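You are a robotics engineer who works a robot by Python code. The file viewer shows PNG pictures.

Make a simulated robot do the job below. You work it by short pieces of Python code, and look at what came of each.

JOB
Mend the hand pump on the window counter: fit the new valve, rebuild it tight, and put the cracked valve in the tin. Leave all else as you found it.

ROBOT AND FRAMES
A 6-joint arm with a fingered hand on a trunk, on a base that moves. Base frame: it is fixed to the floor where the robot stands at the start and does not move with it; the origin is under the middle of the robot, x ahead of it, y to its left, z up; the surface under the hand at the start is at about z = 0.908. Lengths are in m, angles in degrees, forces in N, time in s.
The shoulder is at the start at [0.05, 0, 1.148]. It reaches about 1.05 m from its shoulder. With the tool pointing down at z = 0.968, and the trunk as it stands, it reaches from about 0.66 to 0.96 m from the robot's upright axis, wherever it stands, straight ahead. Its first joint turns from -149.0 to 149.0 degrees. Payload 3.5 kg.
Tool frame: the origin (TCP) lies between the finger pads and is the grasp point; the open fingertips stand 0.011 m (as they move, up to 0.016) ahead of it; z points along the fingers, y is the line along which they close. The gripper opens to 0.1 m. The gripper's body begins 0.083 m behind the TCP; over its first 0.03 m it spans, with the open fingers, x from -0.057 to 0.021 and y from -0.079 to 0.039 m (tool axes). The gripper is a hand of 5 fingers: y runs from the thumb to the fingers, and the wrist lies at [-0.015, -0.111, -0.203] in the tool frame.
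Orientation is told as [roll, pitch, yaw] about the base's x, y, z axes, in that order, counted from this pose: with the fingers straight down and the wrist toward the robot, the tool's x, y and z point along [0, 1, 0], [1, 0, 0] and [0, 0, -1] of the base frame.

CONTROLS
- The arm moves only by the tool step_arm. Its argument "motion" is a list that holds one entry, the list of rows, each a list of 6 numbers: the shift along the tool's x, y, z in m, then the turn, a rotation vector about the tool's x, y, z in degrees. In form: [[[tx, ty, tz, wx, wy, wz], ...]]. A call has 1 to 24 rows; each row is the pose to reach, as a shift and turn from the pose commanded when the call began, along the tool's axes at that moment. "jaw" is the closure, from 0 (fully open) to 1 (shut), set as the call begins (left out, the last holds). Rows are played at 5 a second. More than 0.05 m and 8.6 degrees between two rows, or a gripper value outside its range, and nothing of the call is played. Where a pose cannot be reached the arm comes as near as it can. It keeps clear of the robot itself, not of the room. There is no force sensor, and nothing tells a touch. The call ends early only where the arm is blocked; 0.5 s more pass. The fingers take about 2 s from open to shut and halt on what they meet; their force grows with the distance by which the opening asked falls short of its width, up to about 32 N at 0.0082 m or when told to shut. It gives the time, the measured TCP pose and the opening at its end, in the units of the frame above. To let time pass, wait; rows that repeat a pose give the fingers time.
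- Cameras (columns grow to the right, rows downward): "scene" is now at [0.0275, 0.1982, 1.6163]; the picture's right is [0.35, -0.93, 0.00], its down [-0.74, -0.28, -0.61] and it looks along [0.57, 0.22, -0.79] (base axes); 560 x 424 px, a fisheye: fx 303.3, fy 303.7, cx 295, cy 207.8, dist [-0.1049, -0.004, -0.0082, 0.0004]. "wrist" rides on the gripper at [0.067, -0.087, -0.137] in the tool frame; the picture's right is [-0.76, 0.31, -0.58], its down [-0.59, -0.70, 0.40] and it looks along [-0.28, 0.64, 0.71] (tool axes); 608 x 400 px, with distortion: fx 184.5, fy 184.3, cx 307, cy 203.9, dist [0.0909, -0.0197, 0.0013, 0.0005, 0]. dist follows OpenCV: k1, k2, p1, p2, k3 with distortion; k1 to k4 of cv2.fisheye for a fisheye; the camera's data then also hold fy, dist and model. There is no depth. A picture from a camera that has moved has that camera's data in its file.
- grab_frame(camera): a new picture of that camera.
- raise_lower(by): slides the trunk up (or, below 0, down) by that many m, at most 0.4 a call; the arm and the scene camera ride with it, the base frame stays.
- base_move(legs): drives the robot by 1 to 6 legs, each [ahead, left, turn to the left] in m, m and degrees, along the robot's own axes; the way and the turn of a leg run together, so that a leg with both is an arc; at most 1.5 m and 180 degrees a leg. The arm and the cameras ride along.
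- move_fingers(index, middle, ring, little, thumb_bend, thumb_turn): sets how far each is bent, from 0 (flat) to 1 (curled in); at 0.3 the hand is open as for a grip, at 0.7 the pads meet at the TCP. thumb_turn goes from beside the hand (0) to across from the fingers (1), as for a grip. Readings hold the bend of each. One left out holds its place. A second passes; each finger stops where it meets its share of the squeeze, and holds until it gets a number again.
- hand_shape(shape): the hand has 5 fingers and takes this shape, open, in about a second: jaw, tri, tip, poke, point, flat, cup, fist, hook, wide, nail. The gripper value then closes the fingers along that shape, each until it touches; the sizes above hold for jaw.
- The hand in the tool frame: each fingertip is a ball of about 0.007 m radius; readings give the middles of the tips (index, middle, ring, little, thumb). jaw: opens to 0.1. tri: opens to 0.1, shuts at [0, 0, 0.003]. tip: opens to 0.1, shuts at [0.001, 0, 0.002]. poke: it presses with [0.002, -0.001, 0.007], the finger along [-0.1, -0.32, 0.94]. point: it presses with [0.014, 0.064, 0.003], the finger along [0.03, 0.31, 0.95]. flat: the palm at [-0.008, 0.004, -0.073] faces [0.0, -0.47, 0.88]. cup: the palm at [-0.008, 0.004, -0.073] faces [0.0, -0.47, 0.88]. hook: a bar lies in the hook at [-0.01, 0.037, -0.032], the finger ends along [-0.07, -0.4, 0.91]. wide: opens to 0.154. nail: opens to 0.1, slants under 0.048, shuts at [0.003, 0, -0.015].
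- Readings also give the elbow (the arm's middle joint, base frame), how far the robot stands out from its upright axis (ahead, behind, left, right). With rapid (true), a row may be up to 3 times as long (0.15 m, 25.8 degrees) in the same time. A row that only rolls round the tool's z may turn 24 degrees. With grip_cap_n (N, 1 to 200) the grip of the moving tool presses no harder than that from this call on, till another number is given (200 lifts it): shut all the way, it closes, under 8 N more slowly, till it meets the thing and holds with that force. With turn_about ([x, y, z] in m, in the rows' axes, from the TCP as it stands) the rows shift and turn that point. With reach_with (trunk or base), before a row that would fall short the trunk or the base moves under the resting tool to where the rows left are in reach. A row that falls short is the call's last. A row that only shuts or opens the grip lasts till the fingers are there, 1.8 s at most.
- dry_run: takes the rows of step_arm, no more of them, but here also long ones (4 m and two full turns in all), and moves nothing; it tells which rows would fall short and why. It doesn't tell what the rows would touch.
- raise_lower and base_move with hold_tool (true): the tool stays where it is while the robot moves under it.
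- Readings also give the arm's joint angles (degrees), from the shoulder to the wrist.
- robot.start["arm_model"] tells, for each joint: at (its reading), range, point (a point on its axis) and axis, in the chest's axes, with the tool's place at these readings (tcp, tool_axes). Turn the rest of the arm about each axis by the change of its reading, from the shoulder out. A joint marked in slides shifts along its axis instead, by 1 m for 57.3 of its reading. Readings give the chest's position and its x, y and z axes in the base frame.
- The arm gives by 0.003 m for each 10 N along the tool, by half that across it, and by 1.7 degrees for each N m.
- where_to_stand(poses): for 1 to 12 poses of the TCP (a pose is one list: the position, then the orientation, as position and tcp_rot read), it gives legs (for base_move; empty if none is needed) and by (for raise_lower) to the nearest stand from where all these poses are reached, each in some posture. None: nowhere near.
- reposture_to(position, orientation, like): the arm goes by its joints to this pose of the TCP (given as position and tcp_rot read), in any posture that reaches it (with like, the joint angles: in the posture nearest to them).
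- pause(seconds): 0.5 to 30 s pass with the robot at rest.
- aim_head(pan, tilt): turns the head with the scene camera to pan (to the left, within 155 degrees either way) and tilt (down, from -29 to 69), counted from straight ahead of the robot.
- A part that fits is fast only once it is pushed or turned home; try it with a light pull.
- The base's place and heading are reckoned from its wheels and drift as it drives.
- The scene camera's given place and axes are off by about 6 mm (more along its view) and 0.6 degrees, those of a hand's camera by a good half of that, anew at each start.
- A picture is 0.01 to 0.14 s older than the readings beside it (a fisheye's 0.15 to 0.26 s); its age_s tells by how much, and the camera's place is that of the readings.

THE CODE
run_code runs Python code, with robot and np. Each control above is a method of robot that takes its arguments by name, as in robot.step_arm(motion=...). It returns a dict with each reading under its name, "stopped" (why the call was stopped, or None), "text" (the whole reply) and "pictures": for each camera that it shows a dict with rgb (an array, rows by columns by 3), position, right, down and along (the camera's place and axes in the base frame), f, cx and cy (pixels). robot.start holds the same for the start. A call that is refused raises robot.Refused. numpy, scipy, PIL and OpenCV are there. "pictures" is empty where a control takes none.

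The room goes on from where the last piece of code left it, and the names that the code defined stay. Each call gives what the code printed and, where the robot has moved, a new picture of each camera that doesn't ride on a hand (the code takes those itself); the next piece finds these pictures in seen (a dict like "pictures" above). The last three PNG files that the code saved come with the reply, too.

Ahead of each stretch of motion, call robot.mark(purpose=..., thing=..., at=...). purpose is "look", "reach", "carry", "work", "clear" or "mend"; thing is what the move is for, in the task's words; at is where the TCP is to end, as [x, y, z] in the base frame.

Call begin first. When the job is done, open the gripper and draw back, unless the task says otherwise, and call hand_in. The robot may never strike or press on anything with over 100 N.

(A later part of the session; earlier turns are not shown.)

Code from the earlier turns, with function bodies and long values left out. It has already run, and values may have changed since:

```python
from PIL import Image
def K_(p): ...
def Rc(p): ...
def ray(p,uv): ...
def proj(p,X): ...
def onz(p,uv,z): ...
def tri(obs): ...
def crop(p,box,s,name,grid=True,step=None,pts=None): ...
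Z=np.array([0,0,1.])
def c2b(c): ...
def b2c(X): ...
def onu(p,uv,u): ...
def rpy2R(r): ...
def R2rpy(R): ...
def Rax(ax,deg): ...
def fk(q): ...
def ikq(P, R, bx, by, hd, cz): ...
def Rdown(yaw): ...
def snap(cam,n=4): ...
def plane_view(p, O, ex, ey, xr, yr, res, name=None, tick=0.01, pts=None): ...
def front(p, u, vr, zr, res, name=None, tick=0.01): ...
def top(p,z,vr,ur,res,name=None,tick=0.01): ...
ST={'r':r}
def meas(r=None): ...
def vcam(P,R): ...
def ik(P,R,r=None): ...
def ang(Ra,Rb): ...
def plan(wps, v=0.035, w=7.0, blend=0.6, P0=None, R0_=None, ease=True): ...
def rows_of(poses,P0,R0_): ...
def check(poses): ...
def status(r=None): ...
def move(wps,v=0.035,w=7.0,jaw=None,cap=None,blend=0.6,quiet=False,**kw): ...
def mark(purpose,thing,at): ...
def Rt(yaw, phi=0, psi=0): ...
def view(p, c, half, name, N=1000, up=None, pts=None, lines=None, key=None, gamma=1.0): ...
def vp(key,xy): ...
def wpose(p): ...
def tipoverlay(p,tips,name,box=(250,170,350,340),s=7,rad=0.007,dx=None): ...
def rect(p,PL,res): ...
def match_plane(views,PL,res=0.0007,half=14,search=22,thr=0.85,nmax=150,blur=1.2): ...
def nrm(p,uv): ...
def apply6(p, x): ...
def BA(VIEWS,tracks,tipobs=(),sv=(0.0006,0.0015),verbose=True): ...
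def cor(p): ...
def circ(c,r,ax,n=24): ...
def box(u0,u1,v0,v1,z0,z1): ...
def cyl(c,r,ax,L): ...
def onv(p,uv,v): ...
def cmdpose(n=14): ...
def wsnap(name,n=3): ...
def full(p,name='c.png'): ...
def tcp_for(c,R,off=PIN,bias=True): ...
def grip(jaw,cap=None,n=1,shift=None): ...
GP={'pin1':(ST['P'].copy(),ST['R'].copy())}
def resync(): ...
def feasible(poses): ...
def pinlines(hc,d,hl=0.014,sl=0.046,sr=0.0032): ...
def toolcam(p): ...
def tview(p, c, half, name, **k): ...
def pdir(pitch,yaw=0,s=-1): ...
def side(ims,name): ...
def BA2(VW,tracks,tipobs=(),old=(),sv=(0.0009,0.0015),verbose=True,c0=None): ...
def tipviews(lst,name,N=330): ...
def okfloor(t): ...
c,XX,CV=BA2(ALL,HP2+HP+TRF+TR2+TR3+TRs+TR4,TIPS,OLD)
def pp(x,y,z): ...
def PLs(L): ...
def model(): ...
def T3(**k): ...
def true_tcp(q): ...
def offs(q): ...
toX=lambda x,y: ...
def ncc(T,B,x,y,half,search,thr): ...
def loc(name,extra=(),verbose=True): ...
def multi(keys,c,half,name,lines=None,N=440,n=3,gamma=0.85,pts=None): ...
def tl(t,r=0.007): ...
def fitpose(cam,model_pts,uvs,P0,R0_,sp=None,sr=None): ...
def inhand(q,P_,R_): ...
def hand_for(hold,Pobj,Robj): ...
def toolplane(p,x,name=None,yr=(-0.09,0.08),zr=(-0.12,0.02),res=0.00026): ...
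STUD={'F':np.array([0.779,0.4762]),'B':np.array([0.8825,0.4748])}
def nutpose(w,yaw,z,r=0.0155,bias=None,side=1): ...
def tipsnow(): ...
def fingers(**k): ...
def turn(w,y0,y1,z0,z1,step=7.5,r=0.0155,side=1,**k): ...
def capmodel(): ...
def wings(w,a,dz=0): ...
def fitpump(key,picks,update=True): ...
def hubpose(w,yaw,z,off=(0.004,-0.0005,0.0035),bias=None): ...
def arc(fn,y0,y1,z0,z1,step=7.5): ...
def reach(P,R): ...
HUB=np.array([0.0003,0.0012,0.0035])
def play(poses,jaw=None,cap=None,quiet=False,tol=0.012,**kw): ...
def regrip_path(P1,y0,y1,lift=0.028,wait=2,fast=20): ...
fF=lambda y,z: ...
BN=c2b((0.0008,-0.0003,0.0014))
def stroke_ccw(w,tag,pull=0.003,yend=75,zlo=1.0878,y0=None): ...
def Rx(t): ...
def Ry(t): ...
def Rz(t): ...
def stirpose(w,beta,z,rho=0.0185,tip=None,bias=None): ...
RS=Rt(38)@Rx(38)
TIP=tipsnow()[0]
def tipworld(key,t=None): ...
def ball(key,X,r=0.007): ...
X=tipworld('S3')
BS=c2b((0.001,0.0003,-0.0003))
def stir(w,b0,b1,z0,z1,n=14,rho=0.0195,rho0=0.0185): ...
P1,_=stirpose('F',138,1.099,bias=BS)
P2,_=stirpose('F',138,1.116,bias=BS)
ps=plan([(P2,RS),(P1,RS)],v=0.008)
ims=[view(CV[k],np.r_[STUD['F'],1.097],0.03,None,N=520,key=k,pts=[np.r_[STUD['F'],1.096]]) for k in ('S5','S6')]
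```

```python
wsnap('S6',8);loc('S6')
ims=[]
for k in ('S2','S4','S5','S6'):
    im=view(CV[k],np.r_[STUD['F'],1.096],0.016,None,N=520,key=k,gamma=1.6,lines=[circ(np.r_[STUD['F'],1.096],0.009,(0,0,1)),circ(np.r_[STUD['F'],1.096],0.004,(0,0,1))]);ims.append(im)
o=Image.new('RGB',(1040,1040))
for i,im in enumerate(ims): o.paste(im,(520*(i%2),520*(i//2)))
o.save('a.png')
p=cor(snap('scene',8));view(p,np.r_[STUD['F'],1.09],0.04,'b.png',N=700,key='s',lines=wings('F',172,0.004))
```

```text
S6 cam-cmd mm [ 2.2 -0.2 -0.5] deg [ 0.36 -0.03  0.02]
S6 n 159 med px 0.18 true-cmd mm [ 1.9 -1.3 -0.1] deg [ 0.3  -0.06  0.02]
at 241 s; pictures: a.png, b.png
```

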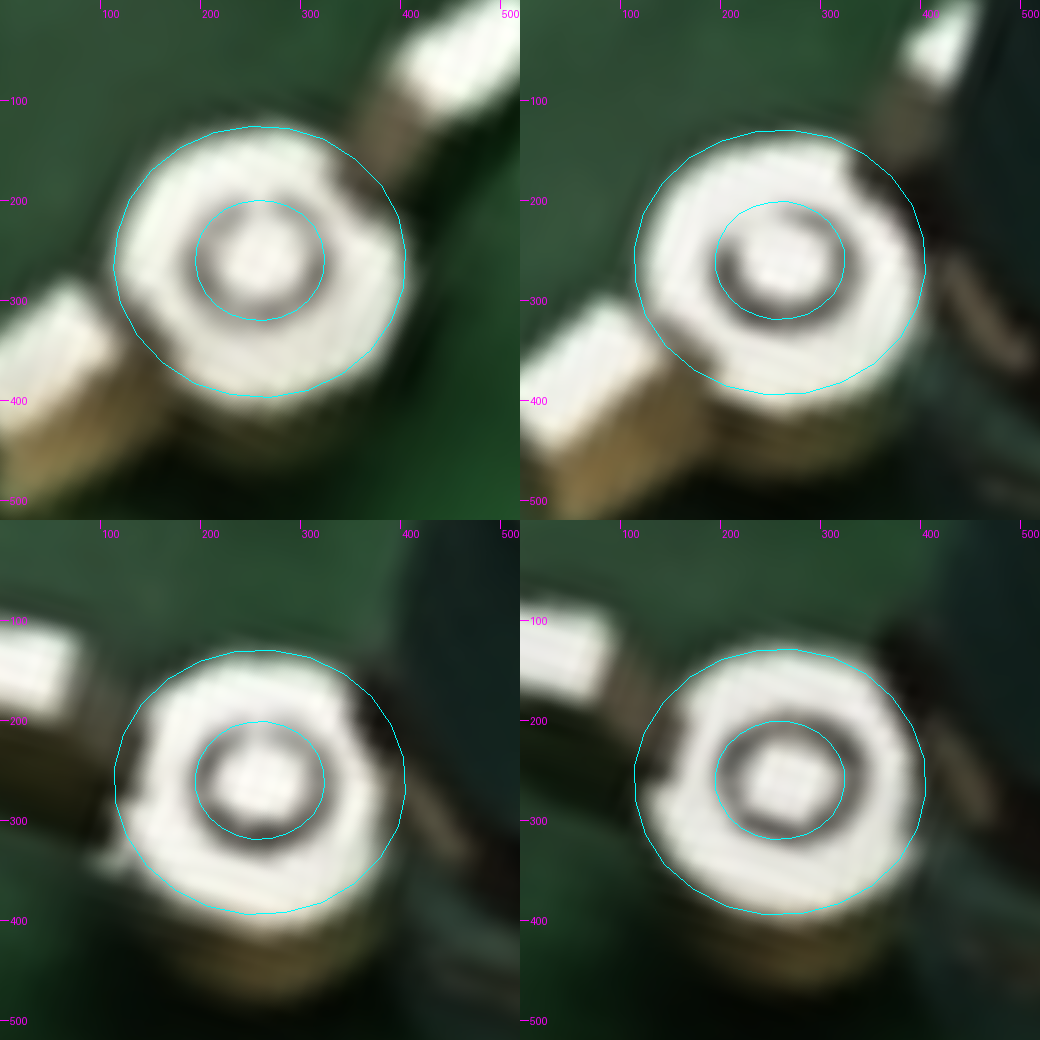

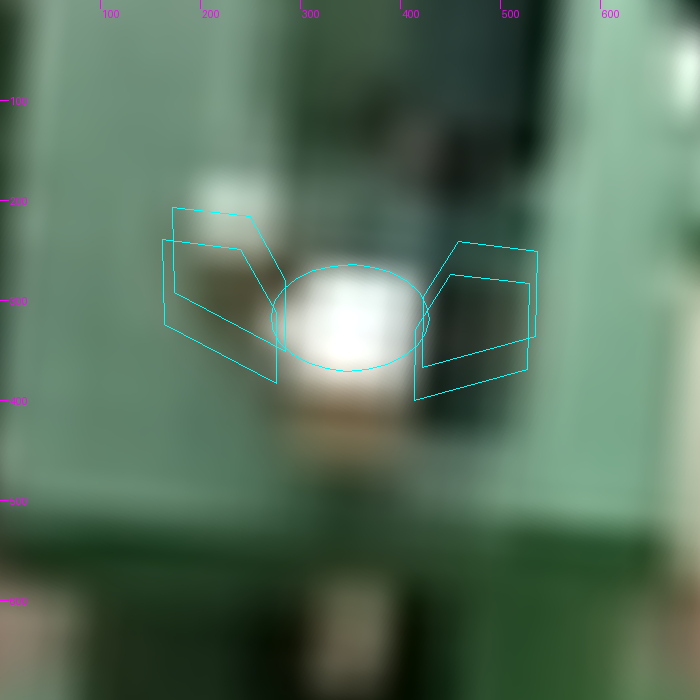

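```python
def hubview(keys,w,z,name='a.png',half=0.018,gamma=1.3):
    ims=[view(CV[k],np.r_[STUD[w],z],half,None,N=520,key=k,gamma=gamma,lines=[circ(np.r_[STUD[w],1.0965],0.009,(0,0,1)),circ(np.r_[STUD[w],1.0965],0.003,(0,0,1))]) for k in keys]
    o=Image.new('RGB',(1040,520*((len(ims)+1)//2)))
    for i,im in enumerate(ims): o.paste(im,(520*(i%2),520*(i//2)))
    o.save(name)
play(stir('F',138,138+720,1.102,1.104,n=11.5,rho=0.020),quiet=True);snap('wrist',1);wsnap('S7');loc('S7')
hubview(['S6','S7'],'F',1.096)
```

```text
S7 cam-cmd mm [ 1.8  0.8 -1.1] deg [ 0.25 -0.12  0.  ]
S7 n 158 med px 0.17 true-cmd mm [ 1.2 -0.5 -0.9] deg [ 0.24 -0.13 -0.04]
at 247 s; pictures: scene, a.png
```

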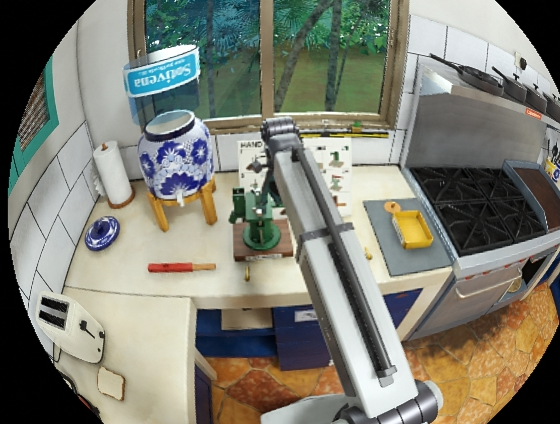

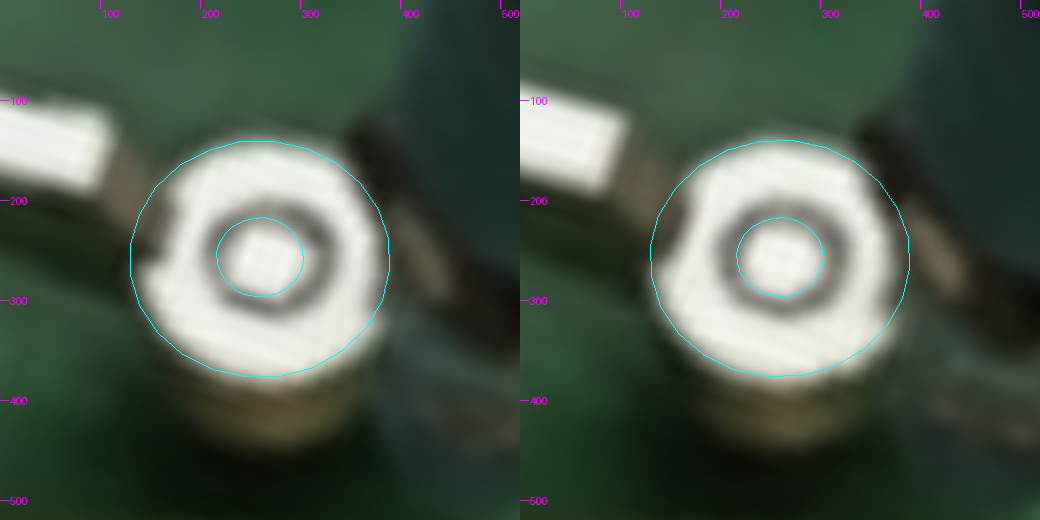

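```python
Pg,Rg=hubpose('F',-12,1.0945,HUB)
mark('reach','front wing nut, to lift it off',Pg)
ps=plan([(ST['P']+Z*0.014,RS,0.012),(Pg+Z*0.04+c2b((-0.008,-0.004,0)),Rg,0.02),(Pg+Z*0.022,Rg,0.01)],w=5.5)
print(check(ps))
r=play(ps,jaw=0.73);print(r['bend'],r['fingertips'])
wsnap('S8');loc('S8')
T_=tipsnow();print(T_)
view(CV['S8'],np.r_[STUD['F'],1.105],0.05,'a.png',N=800,key='S8',lines=[ball('S8',tipworld('S8',t)) for t in T_[[0,1,4]]]+wings('F',-14,0.0055))
```

```text
rows 16; pan -20..-12 lift 102..106 slide 5.5..10.0 r4 -20..-0 pitch -106..-70 r6 -27..33
t 250.1 tcp(c) [0.787  0.4727 1.1192] err mm [0.9 0.4 0.6] rot err [ 0.1 -0.1 -0.1] gap 0.0277 stop None q [-20.5, 101.5, 0.0, 5.8, -19.6, -69.8, 33.3] chestz 1.2057
[0.6, 0.59, 0.94, 0.96, 0.59, 1.0] [[0.0086, 0.0201, 0.0041], [-0.009, 0.0202, 0.0039], [-0.0246, -0.0163, -0.0411], [-0.0329, -0.0159, -0.048], [-0.0003, -0.0202, 0.0028]]
S8 cam-cmd mm [2.4 1.7 0.4] deg [ 0.16 -0.31  0.25]
S8 n 187 med px 0.11 true-cmd mm [ 1.2 -0.   0.5] deg [ 0.06 -0.25  0.16]
[[ 0.0094  0.0201  0.0046]
 [-0.0087  0.0204  0.0046]
 [-0.0242 -0.0172 -0.0404]
 [-0.0324 -0.016  -0.0474]
 [ 0.0003 -0.0209  0.0036]]
at 250 s; pictures: scene, a.png
```

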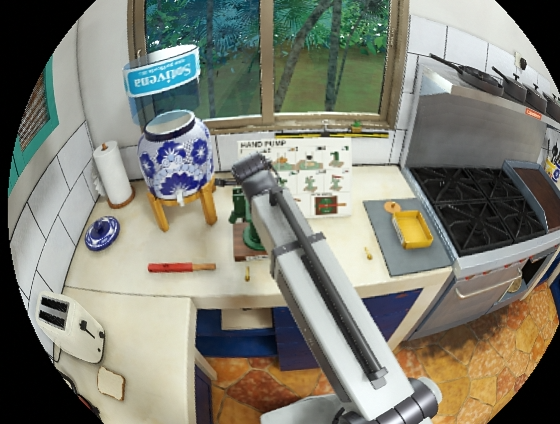

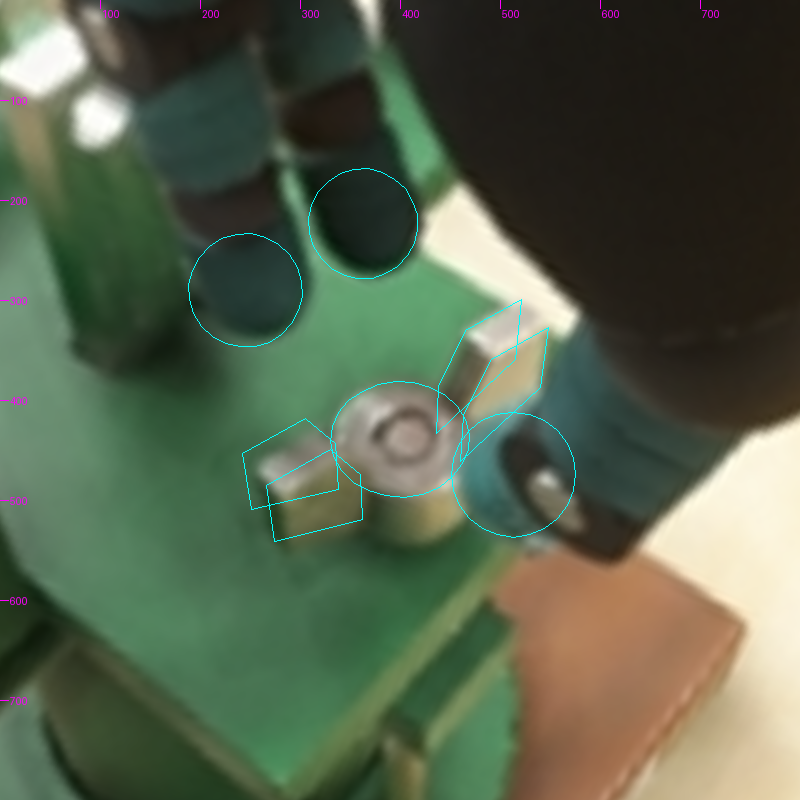

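```python
Pg=Pg+Z*0.0005
move([(Pg,Rg)],v=0.009,quiet=True)
grip(1.0,10)
wsnap('S9');loc('S9')
GP['nutF_on']=(ST['P'].copy(),ST['R'].copy())
mark('carry','front wing nut, off the stud',Pg+Z*0.02)
r=play([(Pg+Z*d,Rg) for d in (0.002,0.005,0.008)]);print(r['fingertips'])
wsnap('S10');loc('S10')
multi(['S9','S10'],np.r_[STUD['F'],1.097],0.03,'a.png',N=520,n=2,lines=wings('F',-14,0.0055)[-1:])
```

```text
t 252.5 tcp(c) [0.7866 0.4718 1.0967] err mm [ 0.5 -0.5 -0.4] rot err [ 0.2 -0.1 -0.1] gap 0.0154 stop None q [-20.4, 99.3, 0.0, 5.6, -19.8, -67.7, 34.0] chestz 1.2057
tips [[0.0087, 0.0119, 0.0023], [-0.0088, 0.0114, 0.0045], [-0.0246, -0.0163, -0.0411], [-0.0329, -0.0159, -0.048], [0.0005, -0.0167, 0.0034]] bend [0.67, 0.66, 0.94, 0.96, 0.63, 1.0]
S9 cam-cmd mm [ 3.3 -1.7 -0.4] deg [ 0.06 -0.3   0.14]
S9 n 176 med px 0.11 true-cmd mm [ 2.1 -0.9 -0. ] deg [ 0.08 -0.27  0.15]
t 253.6 tcp(c) [0.786  0.4725 1.1043] err mm [-0.1  0.2 -0.8] rot err [ 0.2 -0.1 -0.1] gap 0.0132 stop None q [-20.5, 100.1, 0.0, 5.6, -19.7, -68.5, 33.7] chestz 1.2057
[[0.0079, 0.013, 0.0024], [-0.0102, 0.0108, 0.0028], [-0.0234, -0.0205, -0.0511], [-0.0314, -0.0181, -0.0599], [0.0001, -0.0138, 0.0028]]
S10 cam-cmd mm [ 2.4 -1.   1.3] deg [ 0.23 -0.21  0.26]
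S10 n 178 med px 0.11 true-cmd mm [ 1.3 -1.   0.8] deg [ 0.15 -0.14  0.26]
at 254 s; pictures: scene, a.png
```

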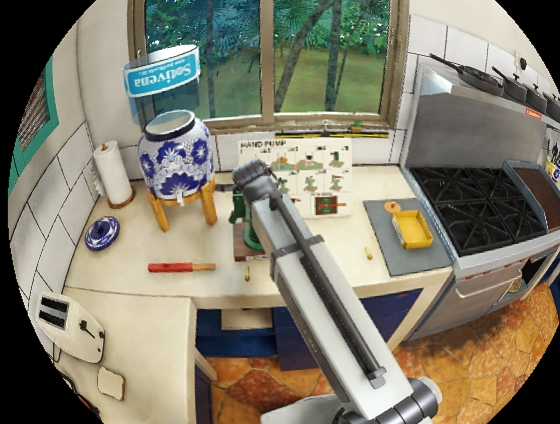

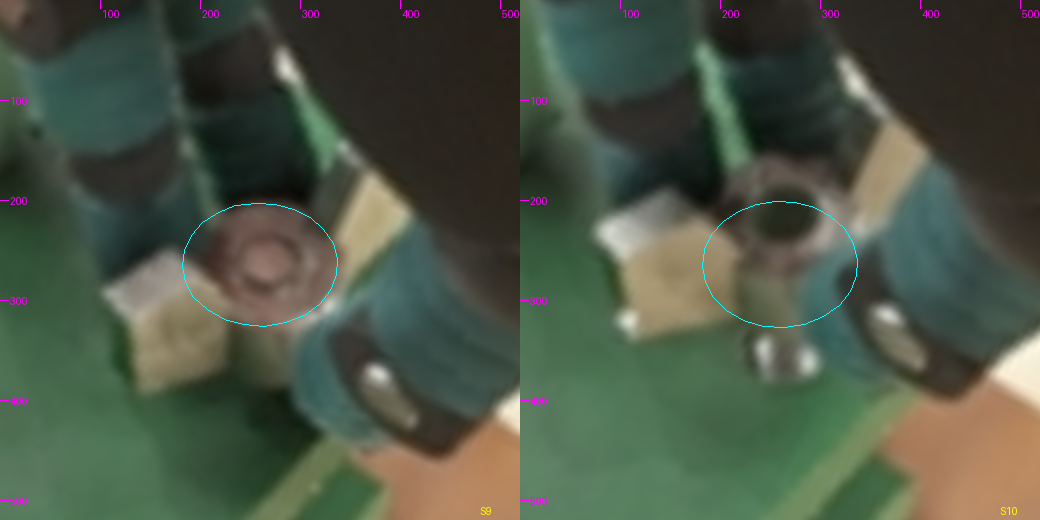

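```python
NUTF=np.array([0.750,0.315])
Pd=c2b((*NUTF,0.9152))-BN
mark('carry','front wing nut, to the counter',Pd)
ps=plan([(ST['P']+Z*0.016,Rg,0.01),(c2b((0.76,0.385,1.11)),Rg,0.035),(Pd+Z*0.12,Rg,0.04),(Pd+Z*0.025,Rg,0.04),(Pd+Z*0.008,Rg,0.012)])
print(check(ps));r=play(ps);print(r['fingertips'])
q=wsnap('S11');q=loc('S11')
P_,R_=true_tcp(q);c=b2c(P_+R_@np.array([0,0,0.004]));print(b2c(P_))
view(q,c,0.04,'a.png',N=800,key='S11',lines=[circ(b2c(P_+R_@np.array([0,0.001,z])),0.0083,(0,0,1)) for z in (0.0006,0.0115)])
```

```text
rows 12; pan -20..-5 lift 81..102 slide 1.1..5.6 r4 -20..-11 pitch -70..-46 r6 19..33
t 256.5 tcp(c) [0.7494 0.3153 0.921 ] err mm [ 0.2  0.  -0.8] rot err [ 0.2 -0.1 -0.1] gap 0.0072 stop None q [-4.8, 80.6, 0.0, 1.5, -13.2, -45.4, 22.3] chestz 1.2064
[[0.0091, 0.0122, 0.0039], [-0.0088, 0.0095, 0.0041], [-0.0233, -0.018, -0.0546], [-0.032, -0.0172, -0.0626], [-0.0005, -0.0142, 0.0046]]
S11 cam-cmd mm [ 0.8 -1.2  0.2] deg [ 0.14 -0.36  0.15]
S11 n 169 med px 0.12 true-cmd mm [ 0.5 -1.3  0.1] deg [ 0.14 -0.25  0.19]
[0.7497 0.314  0.9219]
at 256 s; pictures: scene, a.png
```

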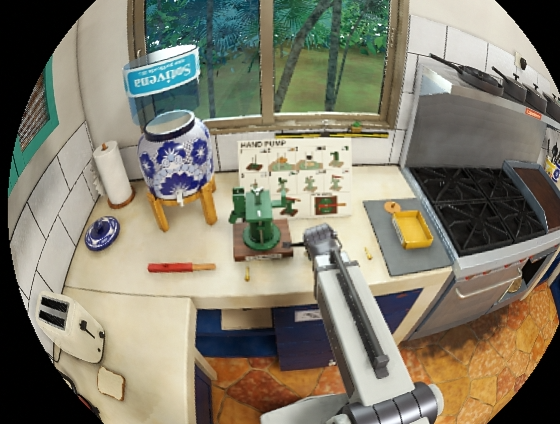

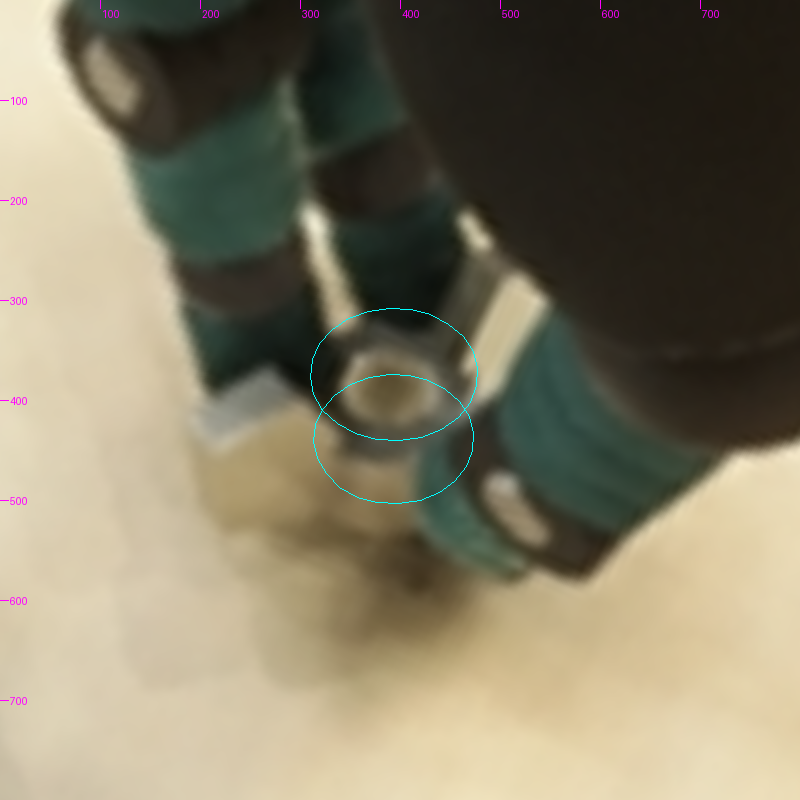

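```python
P1=ST['P']-Z*0.0058
play([(ST['P']-Z*0.0035,Rg),(P1,Rg)],quiet=True)
GP['nutF_down']=(P1.copy(),Rg.copy())
mark('clear','front wing nut',P1+Z*0.03)
play([(P1,Rg)]*2,jaw=0.67,cap=200,quiet=True)
wsnap('S12');loc('S12')
Pb,Rb=hubpose('B',44,1.0925)
mark('reach','back wing nut',Pb)
ps=plan([(P1+Z*0.03,Rg,0.015),(c2b((0.79,0.325,1.07)),Rt(10),0.042),(c2b((0.865,0.40,1.16)),Rt(36),0.04),(Pb+Z*0.055,Rb,0.03),(Pb+Z*0.025,Rb,0.014)])
print(check(ps));r=play(ps)
q=wsnap('S13');q=loc('S13');T_=tipsnow()
a=view(q,np.r_[STUD['B'],1.105],0.05,None,N=640,key='S13',lines=[ball('S13',tipworld('S13',t)) for t in T_[[0,1,4]]]+wings('B',2.4,0.0))
b=view(CV['S12'],np.r_[NUTF,0.915],0.04,None,N=640,key='S12',lines=[circ(np.r_[NUTF,z],0.0083,(0,0,1)) for z in (0.9035,0.9155)])
side([a,b],'a.png')
```

```text
S12 cam-cmd mm [ 1.3 -0.7 -0.8] deg [ 0.14 -0.24  0.22]
S12 n 166 med px 0.13 true-cmd mm [ 0.8 -1.2  1.2] deg [ 0.12 -0.25  0.19]
rows 15; pan -9..-1 lift 81..103 slide 1.4..12.9 r4 -13..22 pitch -72..-46 r6 -38..22
t 262.4 tcp(c) [0.895  0.4731 1.1207] err mm [ 1.  -0.3  1.1] rot err [-0.  -0.1 -0.3] gap 0.0329 stop None q [-8.9, 99.6, 0.0, 12.7, 22.2, -69.6, -37.9] chestz 1.2064
S13 cam-cmd mm [1.2 0.5 1.4] deg [ 0.16 -0.14 -0.02]
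S13 n 98 med px 0.17 true-cmd mm [0.7 0.5 0.8] deg [ 0.09 -0.11 -0.07]
at 262 s; pictures: scene, a.png
```

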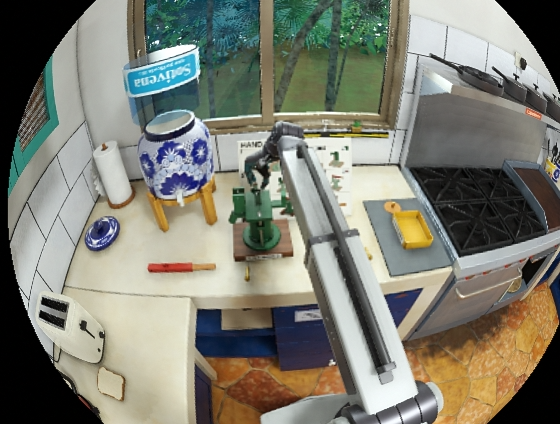

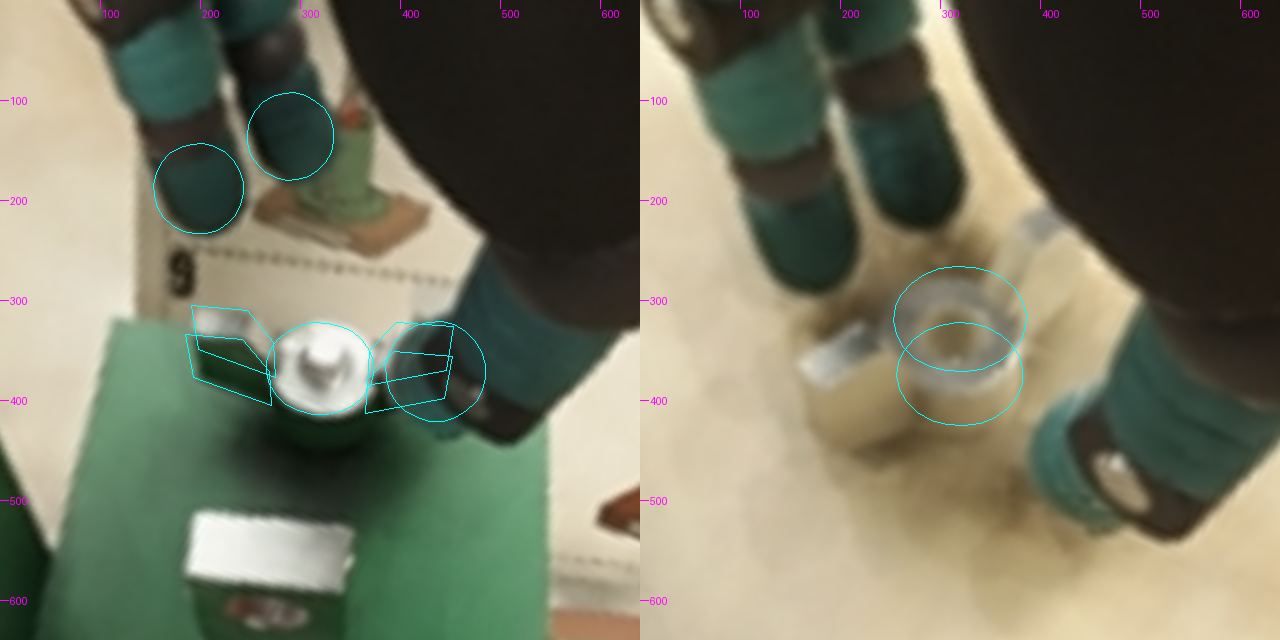

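```python
move([(Pb,Rb)],v=0.01,quiet=True)
grip(1.0,200)
wsnap('S14');loc('S14')
fn=lambda y,z: hubpose('B',y,z)
mark('work','loosen the back wing nut',fn(75,1.0925)[0])
r=play(arc(fn,44,75,1.0925,1.0925,step=3.5));print(r['fingertips'])
wsnap('S15');loc('S15')
multi(['S14','S15'],np.r_[STUD['B'],1.095],0.04,'a.png',N=600,n=2,lines=wings('B',2.4,0.0)+capmodel())
```

```text
t 265.2 tcp(c) [0.894  0.4725 1.0939] err mm [-0.  -0.9 -0.7] rot err [-0.  -0.1 -0.3] gap 0.0096 stop None q [-8.9, 97.6, 0.0, 12.5, 22.5, -67.7, -38.7] chestz 1.2064
tips [[0.0093, 0.0163, 0.0042], [-0.0094, 0.0061, 0.0042], [-0.0226, -0.0153, -0.0404], [-0.0321, -0.0151, -0.049], [-0.0003, -0.016, 0.0031]] bend [0.62, 0.7, 0.94, 0.96, 0.64, 1.0]
S14 cam-cmd mm [1.7 1.6 1.2] deg [ 0.15 -0.07 -0.1 ]
S14 n 92 med px 0.17 true-cmd mm [1.2 0.5 0.6] deg [-0.   -0.06 -0.12]
t 267.8 tcp(c) [0.8969 0.4718 1.0953] err mm [ 2.  -3.6  0.7] rot err [-0.1 -0.2 -0.2] gap 0.0002 stop None q [-6.5, 97.0, 0.0, 15.6, 34.3, -83.3, -69.1] chestz 1.2058
[[0.0087, 0.0119, 0.0025], [-0.0092, -0.0058, -0.0023], [-0.0229, -0.0193, -0.0552], [-0.0326, -0.0175, -0.0629], [0.0035, -0.0103, 0.0014]]
S15 cam-cmd mm [ 3.3 -2.2  0.4] deg [-0.11 -0.08  0.09]
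S15 n 118 med px 0.21 true-cmd mm [ 2.7 -3.4  0.4] deg [-0.17 -0.12  0.11]
at 268 s; pictures: scene, a.png
```

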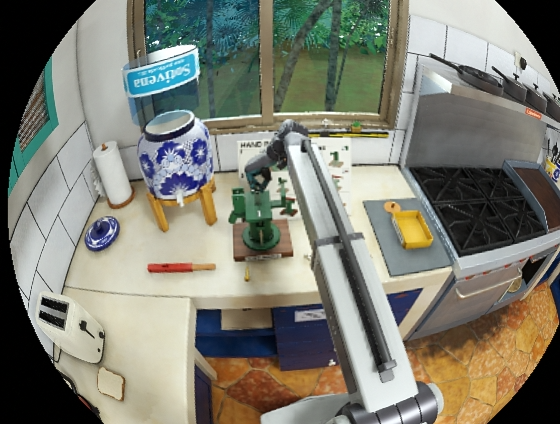

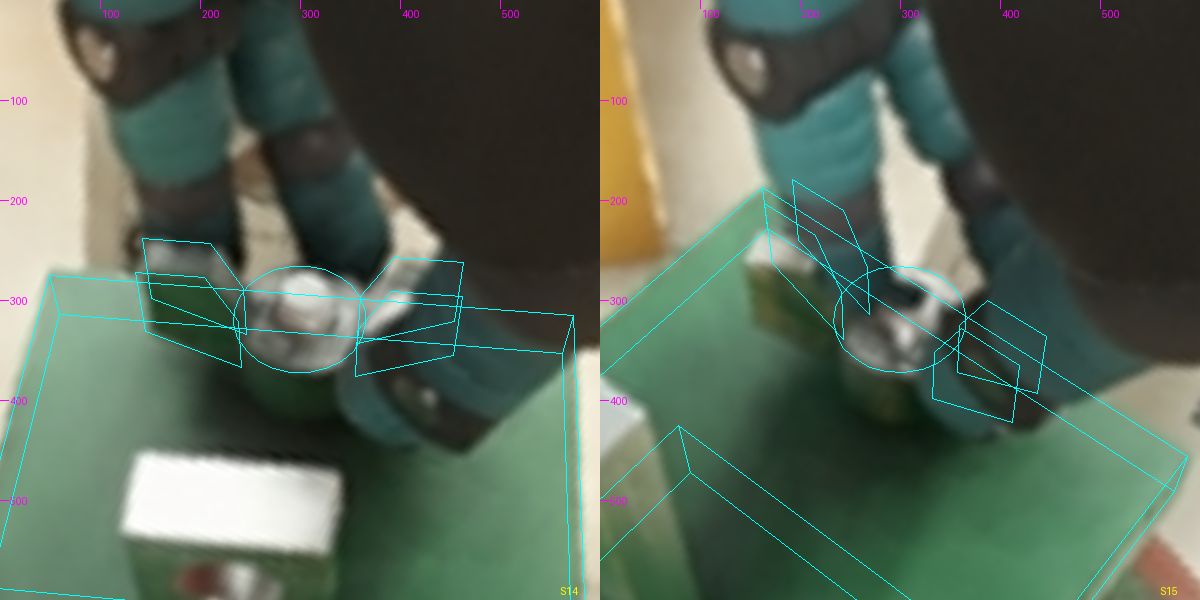

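```python
Pa,Ra=ST['P'].copy(),ST['R'].copy()
Ph,_=stirpose('B',122,1.135,bias=BS)
mark('reach','back wing nut, to spin it with one finger',Ph)
Pm=Pa+Z*0.034
ps=[(Pa,Ra)]*3+plan([(Pm,Rt(64),0.016),(Pm+Z*0.03+c2b((-0.02,-0.02,0)),Rt(48)@Rx(14))],v=0.03,w=7)
play(ps,jaw=0.62,quiet=True)
fingers(index=0.08,middle=1.0,thumb_bend=0.45)
r=move([(Ph,RS)],v=0.012,w=4.5);print(r['bend'])
wsnap('S16');q=loc('S16');TIP=tipsnow()[0];print(TIP,tipworld('S16'))
view(q,np.r_[STUD['B'],1.10],0.05,'a.png',N=800,key='S16',lines=[ball('S16',tipworld('S16'))]+wings('B',32,0.0)+capmodel())
```

```text
t 272.9 gap 0.0979 tips [[0.0089, 0.0719, -0.0091], [-0.0104, -0.0195, -0.0252], [-0.023, -0.0167, -0.0413], [-0.0343, -0.0166, -0.0489], [-0.0022, -0.0383, 0.0037]] bend [0.18, 0.89, 0.94, 0.96, 0.41, 1.0] None
t 274.9 tcp(c) [0.8214 0.4092 1.1724] err mm [ 1.6 -0.7 -1. ] rot err [ 0.1 -0.2  0.2] gap 0.1106 stop None q [-11.1, 104.9, 0.0, 15.9, -0.2, -105.7, -27.9] chestz 1.2052
[0.07, 1.0, 0.94, 0.96, 0.4, 1.0]
S16 cam-cmd mm [ 2.6 -0.6 -0.3] deg [ 0.3  -0.05  0.22]
S16 n 137 med px 0.18 true-cmd mm [ 2.1 -1.5 -1.1] deg [ 0.26 -0.05  0.21]
[ 0.0098  0.0845 -0.0185] [0.8772 0.4645 1.1352]
at 275 s; pictures: scene, a.png
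```

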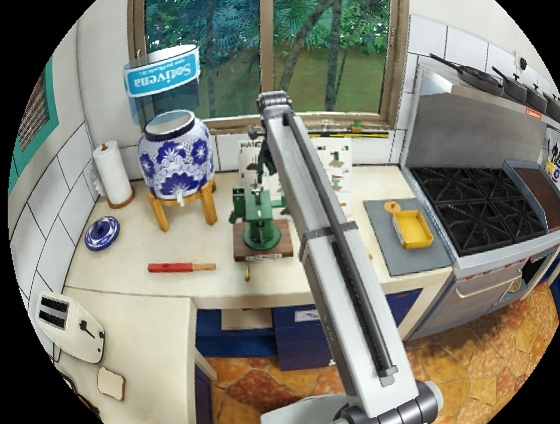

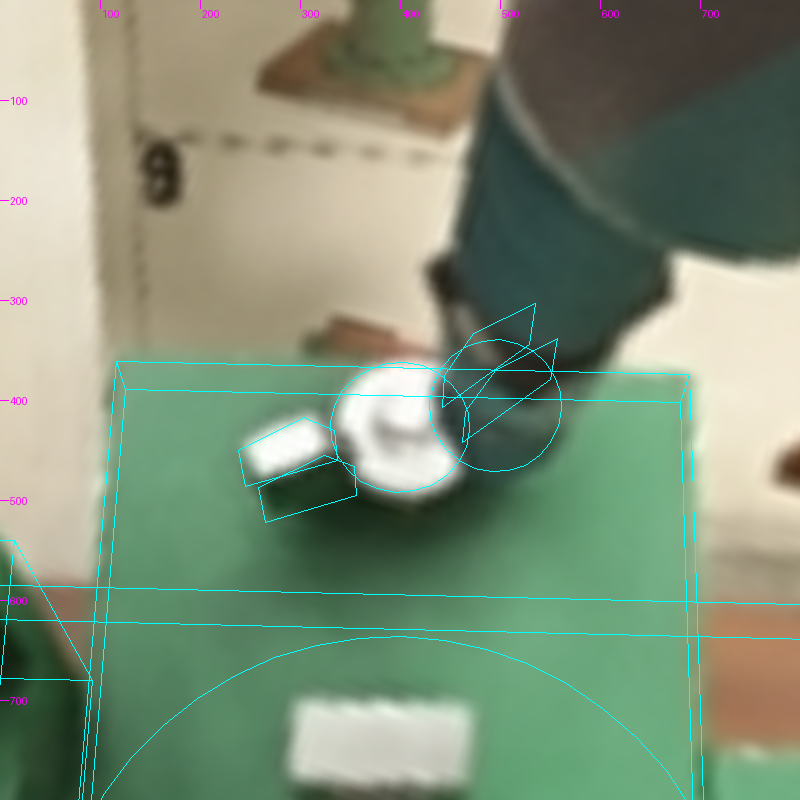

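```python
STUD['B']=np.array([0.8917,0.4753])
P1,_=stirpose('B',122,1.0955,bias=BS)
ps=plan([(P1,RS)],v=0.011)
play(ps,quiet=True)
mark('work','spin the back wing nut off with one finger',P1)
r=play(stir('B',122,225,1.0955,1.0955,n=24,rho=0.0187));print(r['fingertips'][0],r['bend'])
snap('wrist',1);wsnap('S17');q=loc('S17')
view(q,np.r_[STUD['B'],1.10],0.05,'a.png',N=800,key='S17',lines=[ball('S17',tipworld('S17'))]+wings('B',78,0.0)+capmodel())
```

```text
t 278.5 tcp(c) [0.8501 0.4042 1.1323] err mm [ 1.7 -2.  -0.9] rot err [ 0.1  0.  -0.1] gap 0.113 stop None q [-10.5, 101.6, 0.0, 17.0, -0.4, -102.5, -28.4] chestz 1.2052
[0.0082, 0.0864, -0.0204] [0.06, 1.0, 0.94, 0.96, 0.4, 1.0]
S17 cam-cmd mm [ 2.8 -0.6  0.7] deg [ 0.2  -0.02  0.12]
S17 n 148 med px 0.18 true-cmd mm [ 2.4 -1.3 -0.2] deg [0.17 0.05 0.14]
at 278 s; pictures: scene, a.png
```

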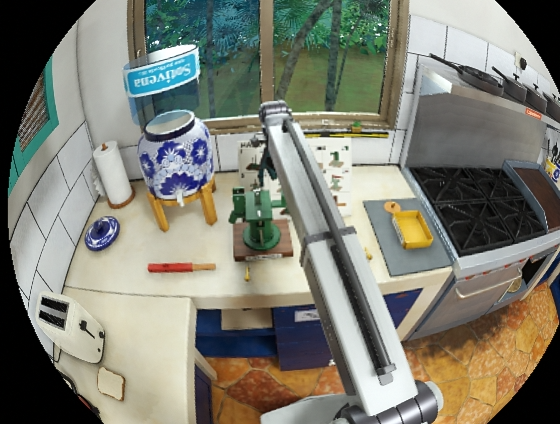

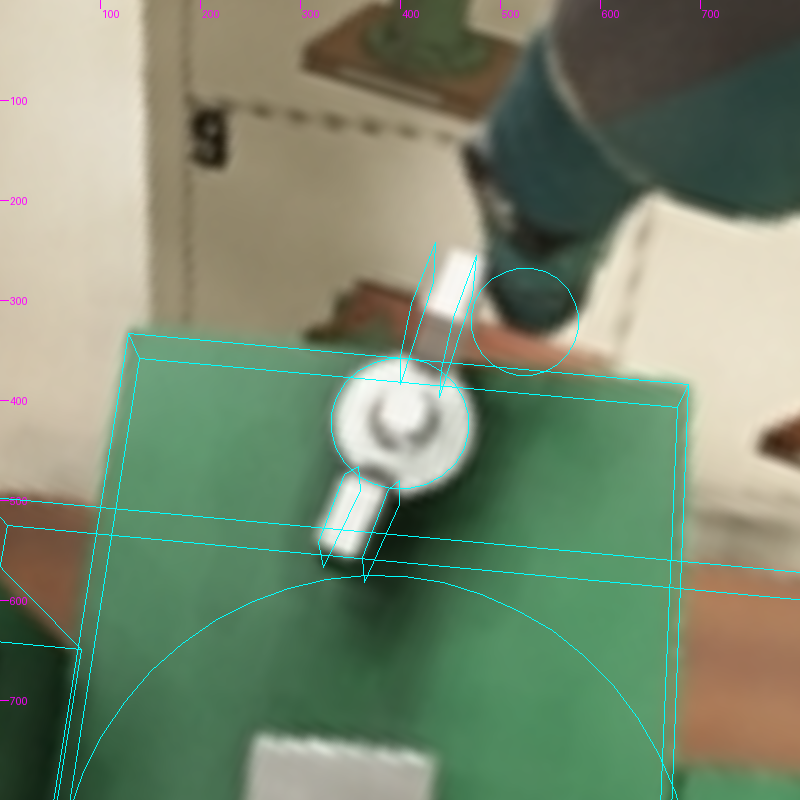

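```python
t=tipsnow()[0];print(t);X=tipworld('S17',t);print(X,X[:2]-STUD['B'],np.linalg.norm(X[:2]-STUD['B']))
wsnap('S17');q=loc('S17');print(tipworld('S17',t))
a=view(q,np.r_[STUD['B']+[0.012,-0.01],1.10],0.03,None,N=600,key='S17',lines=[ball('S17',tipworld('S17',t))]+wings('B',73,0.0))
b=view(cor(snap('scene',6)),np.r_[STUD['B'],1.11],0.07,None,N=600,key='s',lines=wings('B',73,0.0))
side([a,b],'a.png')
```

```text
[ 0.0081  0.0862 -0.0201]
[0.9089 0.461  1.0959] [ 0.0172 -0.0143] 0.02236421809482666
S17 cam-cmd mm [ 2.8 -0.6  0.7] deg [ 0.2  -0.02  0.12]
S17 n 148 med px 0.19 true-cmd mm [ 2.4 -1.3 -0.2] deg [0.16 0.05 0.13]
[0.9089 0.461  1.0959]
at 278 s; pictures: scene, a.png
```

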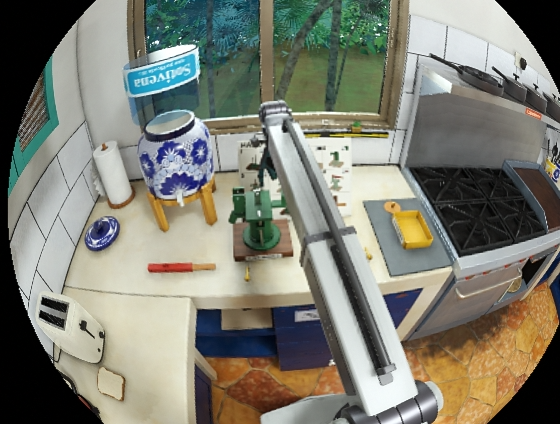

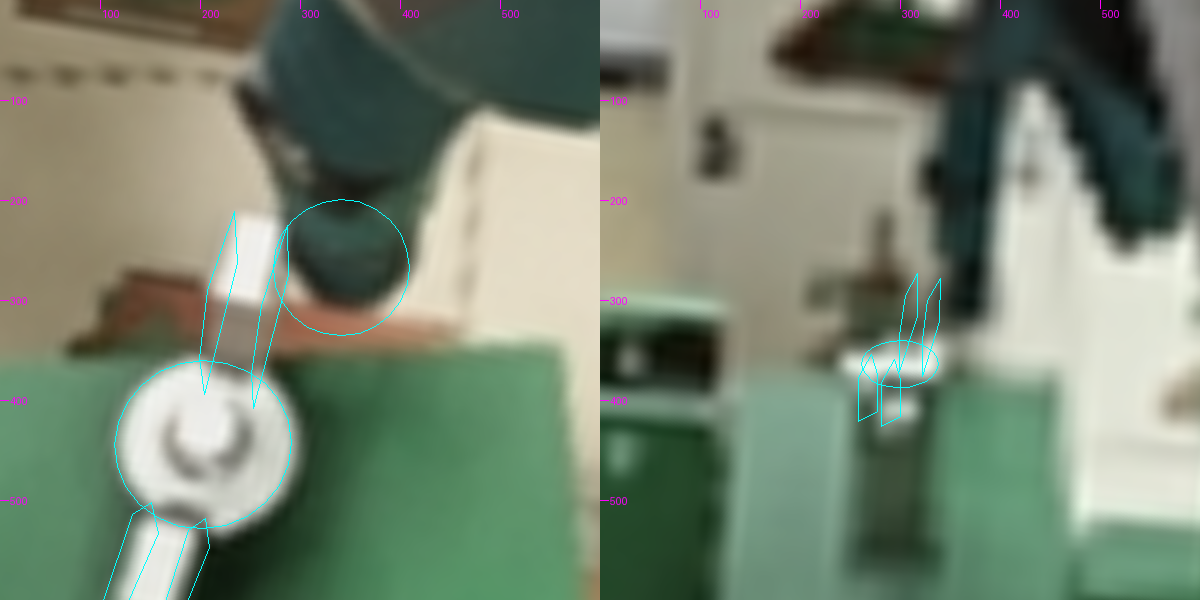

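```python
BS=c2b((0.0018,-0.0012,-0.0004))
r=play(stir('B',225,482,1.0955,1.0965,n=18,rho=0.0178,rho0=0.0175));print(r['fingertips'][0],r['bend'])
snap('wrist',1);wsnap('S18');q=loc('S18');t=tipsnow()[0]
view(q,np.r_[STUD['B'],1.10],0.05,'a.png',N=800,key='S18',lines=[ball('S18',tipworld('S18',t))]+wings('B',155,0.001)+capmodel())
```

```text
t 281.8 tcp(c) [0.8215 0.4127 1.1347] err mm [1.9 1.2 0.4] rot err [0.2 0.1 0.3] gap 0.1007 stop None q [-11.4, 102.1, 0.0, 15.5, -0.2, -103.1, -27.9] chestz 1.2052
[0.0015, 0.0748, -0.0119] [0.16, 1.0, 0.94, 0.96, 0.4, 1.0]
S18 cam-cmd mm [ 3.3  2.4 -0.1] deg [0.26 0.07 0.57]
S18 n 151 med px 0.2 true-cmd mm [ 2.   1.1 -0.2] deg [0.24 0.09 0.58]
at 282 s; pictures: scene, a.png
```

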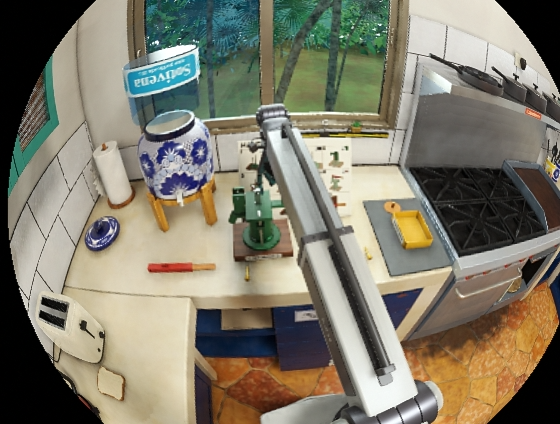

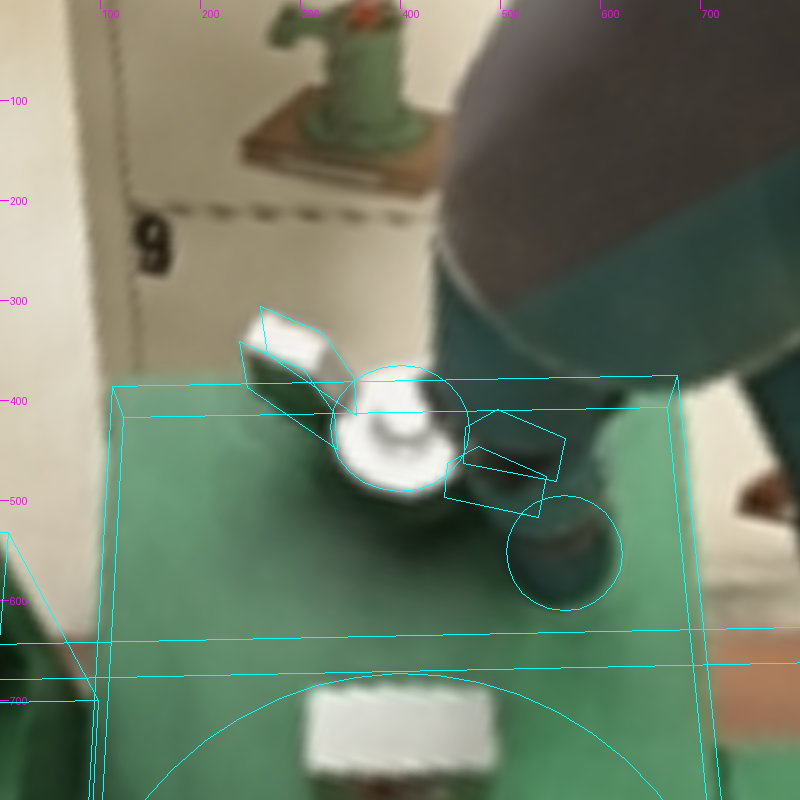

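```python
BS=c2b((0.0018+0.0010,-0.0006+0.0008,-0.0004))
ps=[stirpose('B',b_,z_,r_,bias=BS) for b_,z_,r_ in [(128,1.097,0.023),(122,1.098,0.029),(105,1.099,0.028),(90,1.0995,0.022),(90,1.0995,0.0175)]]
r=play(ps+stir('B',90,90+400,1.0995,1.1005,n=13,rho=0.0178,rho0=0.017));print(r['fingertips'][0],r['bend'])
snap('wrist',1);wsnap('S19');q=loc('S19');t=tipsnow()[0]
view(q,np.r_[STUD['B'],1.10],0.05,'a.png',N=800,key='S19',lines=[ball('S19',tipworld('S19',t))]+wings('B',165,0.002)+capmodel())
```

```text
t 286.5 tcp(c) [0.821  0.4071 1.1382] err mm [ 0.5 -1.3 -0.1] rot err [0.1 0.  0.1] gap 0.1073 stop None q [-11.0, 102.4, 0.0, 15.5, -0.3, -103.4, -28.1] chestz 1.2052
[0.0068, 0.0798, -0.0172] [0.11, 1.0, 0.94, 0.96, 0.4, 1.0]
S19 cam-cmd mm [ 1.4 -0.8  0.3] deg [0.22 0.13 0.35]
S19 n 156 med px 0.21 true-cmd mm [ 1.  -2.2 -0.1] deg [0.15 0.1  0.27]
at 287 s; pictures: scene, a.png
```

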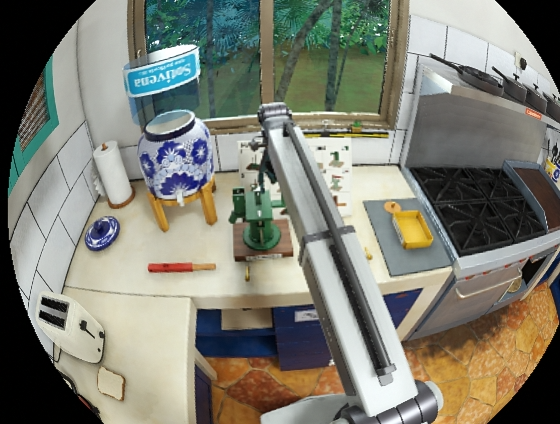

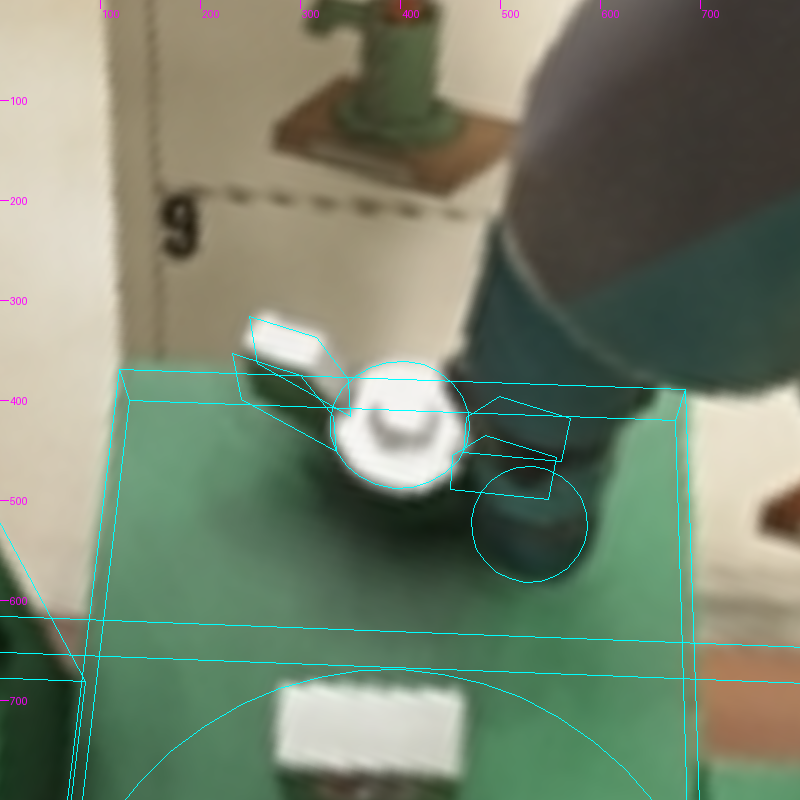

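```python
r=play(stir('B',130,130+720,1.1003,1.1018,n=11.5,rho=0.0185,rho0=0.017));print(r['fingertips'][0],r['bend'])
snap('wrist',1);wsnap('S20');q=loc('S20');t=tipsnow()[0]
hubview(['S17','S18','S19','S20'],'B',1.096,half=0.024)
```

```text
t 291.8 tcp(c) [0.8218 0.408  1.1386] err mm [ 1.4 -0.4 -1. ] rot err [ 0.2 -0.1  0.3] gap 0.1175 stop None q [-11.1, 102.5, 0.0, 15.5, -0.2, -103.3, -28.0] chestz 1.2052
[0.0245, 0.0873, -0.024] [0.03, 1.0, 0.94, 0.96, 0.4, 1.0]
S20 cam-cmd mm [1.8 2.5 0.3] deg [ 0.35 -0.12  0.36]
S20 n 150 med px 0.18 true-cmd mm [ 2.   0.6 -0.6] deg [ 0.3  -0.12  0.34]
at 292 s; pictures: scene, a.png
```

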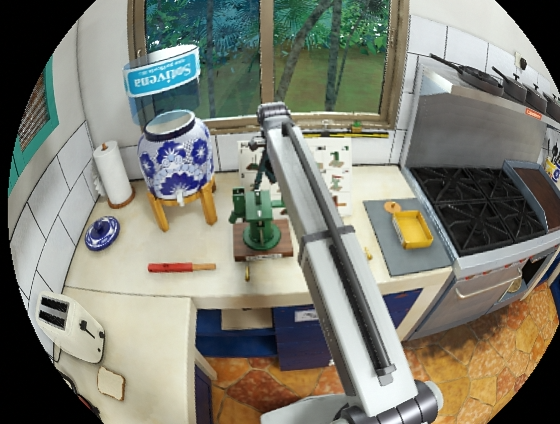

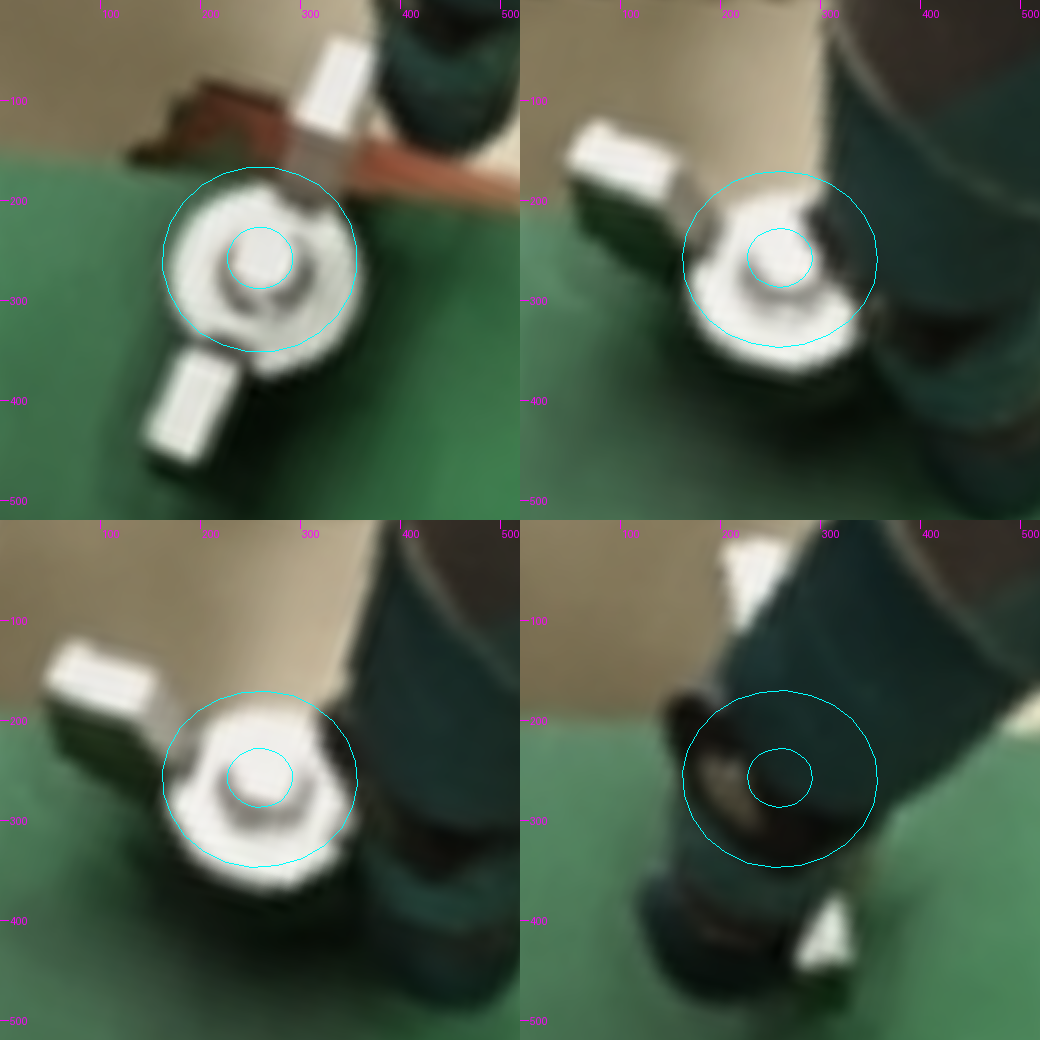

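```python
wsnap('S20');q=loc('S20');t=tipsnow()[0];X=tipworld('S20',t);print(t,X,X[:2]-STUD['B'])
view(q,np.array([0.86,0.4735,1.09]),0.085,'a.png',N=1000,key='S20',lines=[ball('S20',X)]+wings('B',102,0.003)+capmodel(),gamma=0.8)
view(cor(snap('scene',6)),np.array([0.85,0.47,1.08]),0.13,'b.png',N=800,key='s',lines=capmodel())
```

```text
S20 cam-cmd mm [1.8 2.5 0.3] deg [ 0.35 -0.12  0.36]
S20 n 150 med px 0.18 true-cmd mm [ 2.   0.6 -0.7] deg [ 0.3  -0.12  0.33]
[ 0.0238  0.0883 -0.0238] [0.8739 0.4802 1.1039] [-0.0178  0.0049]
at 292 s; pictures: scene, a.png, b.png
```

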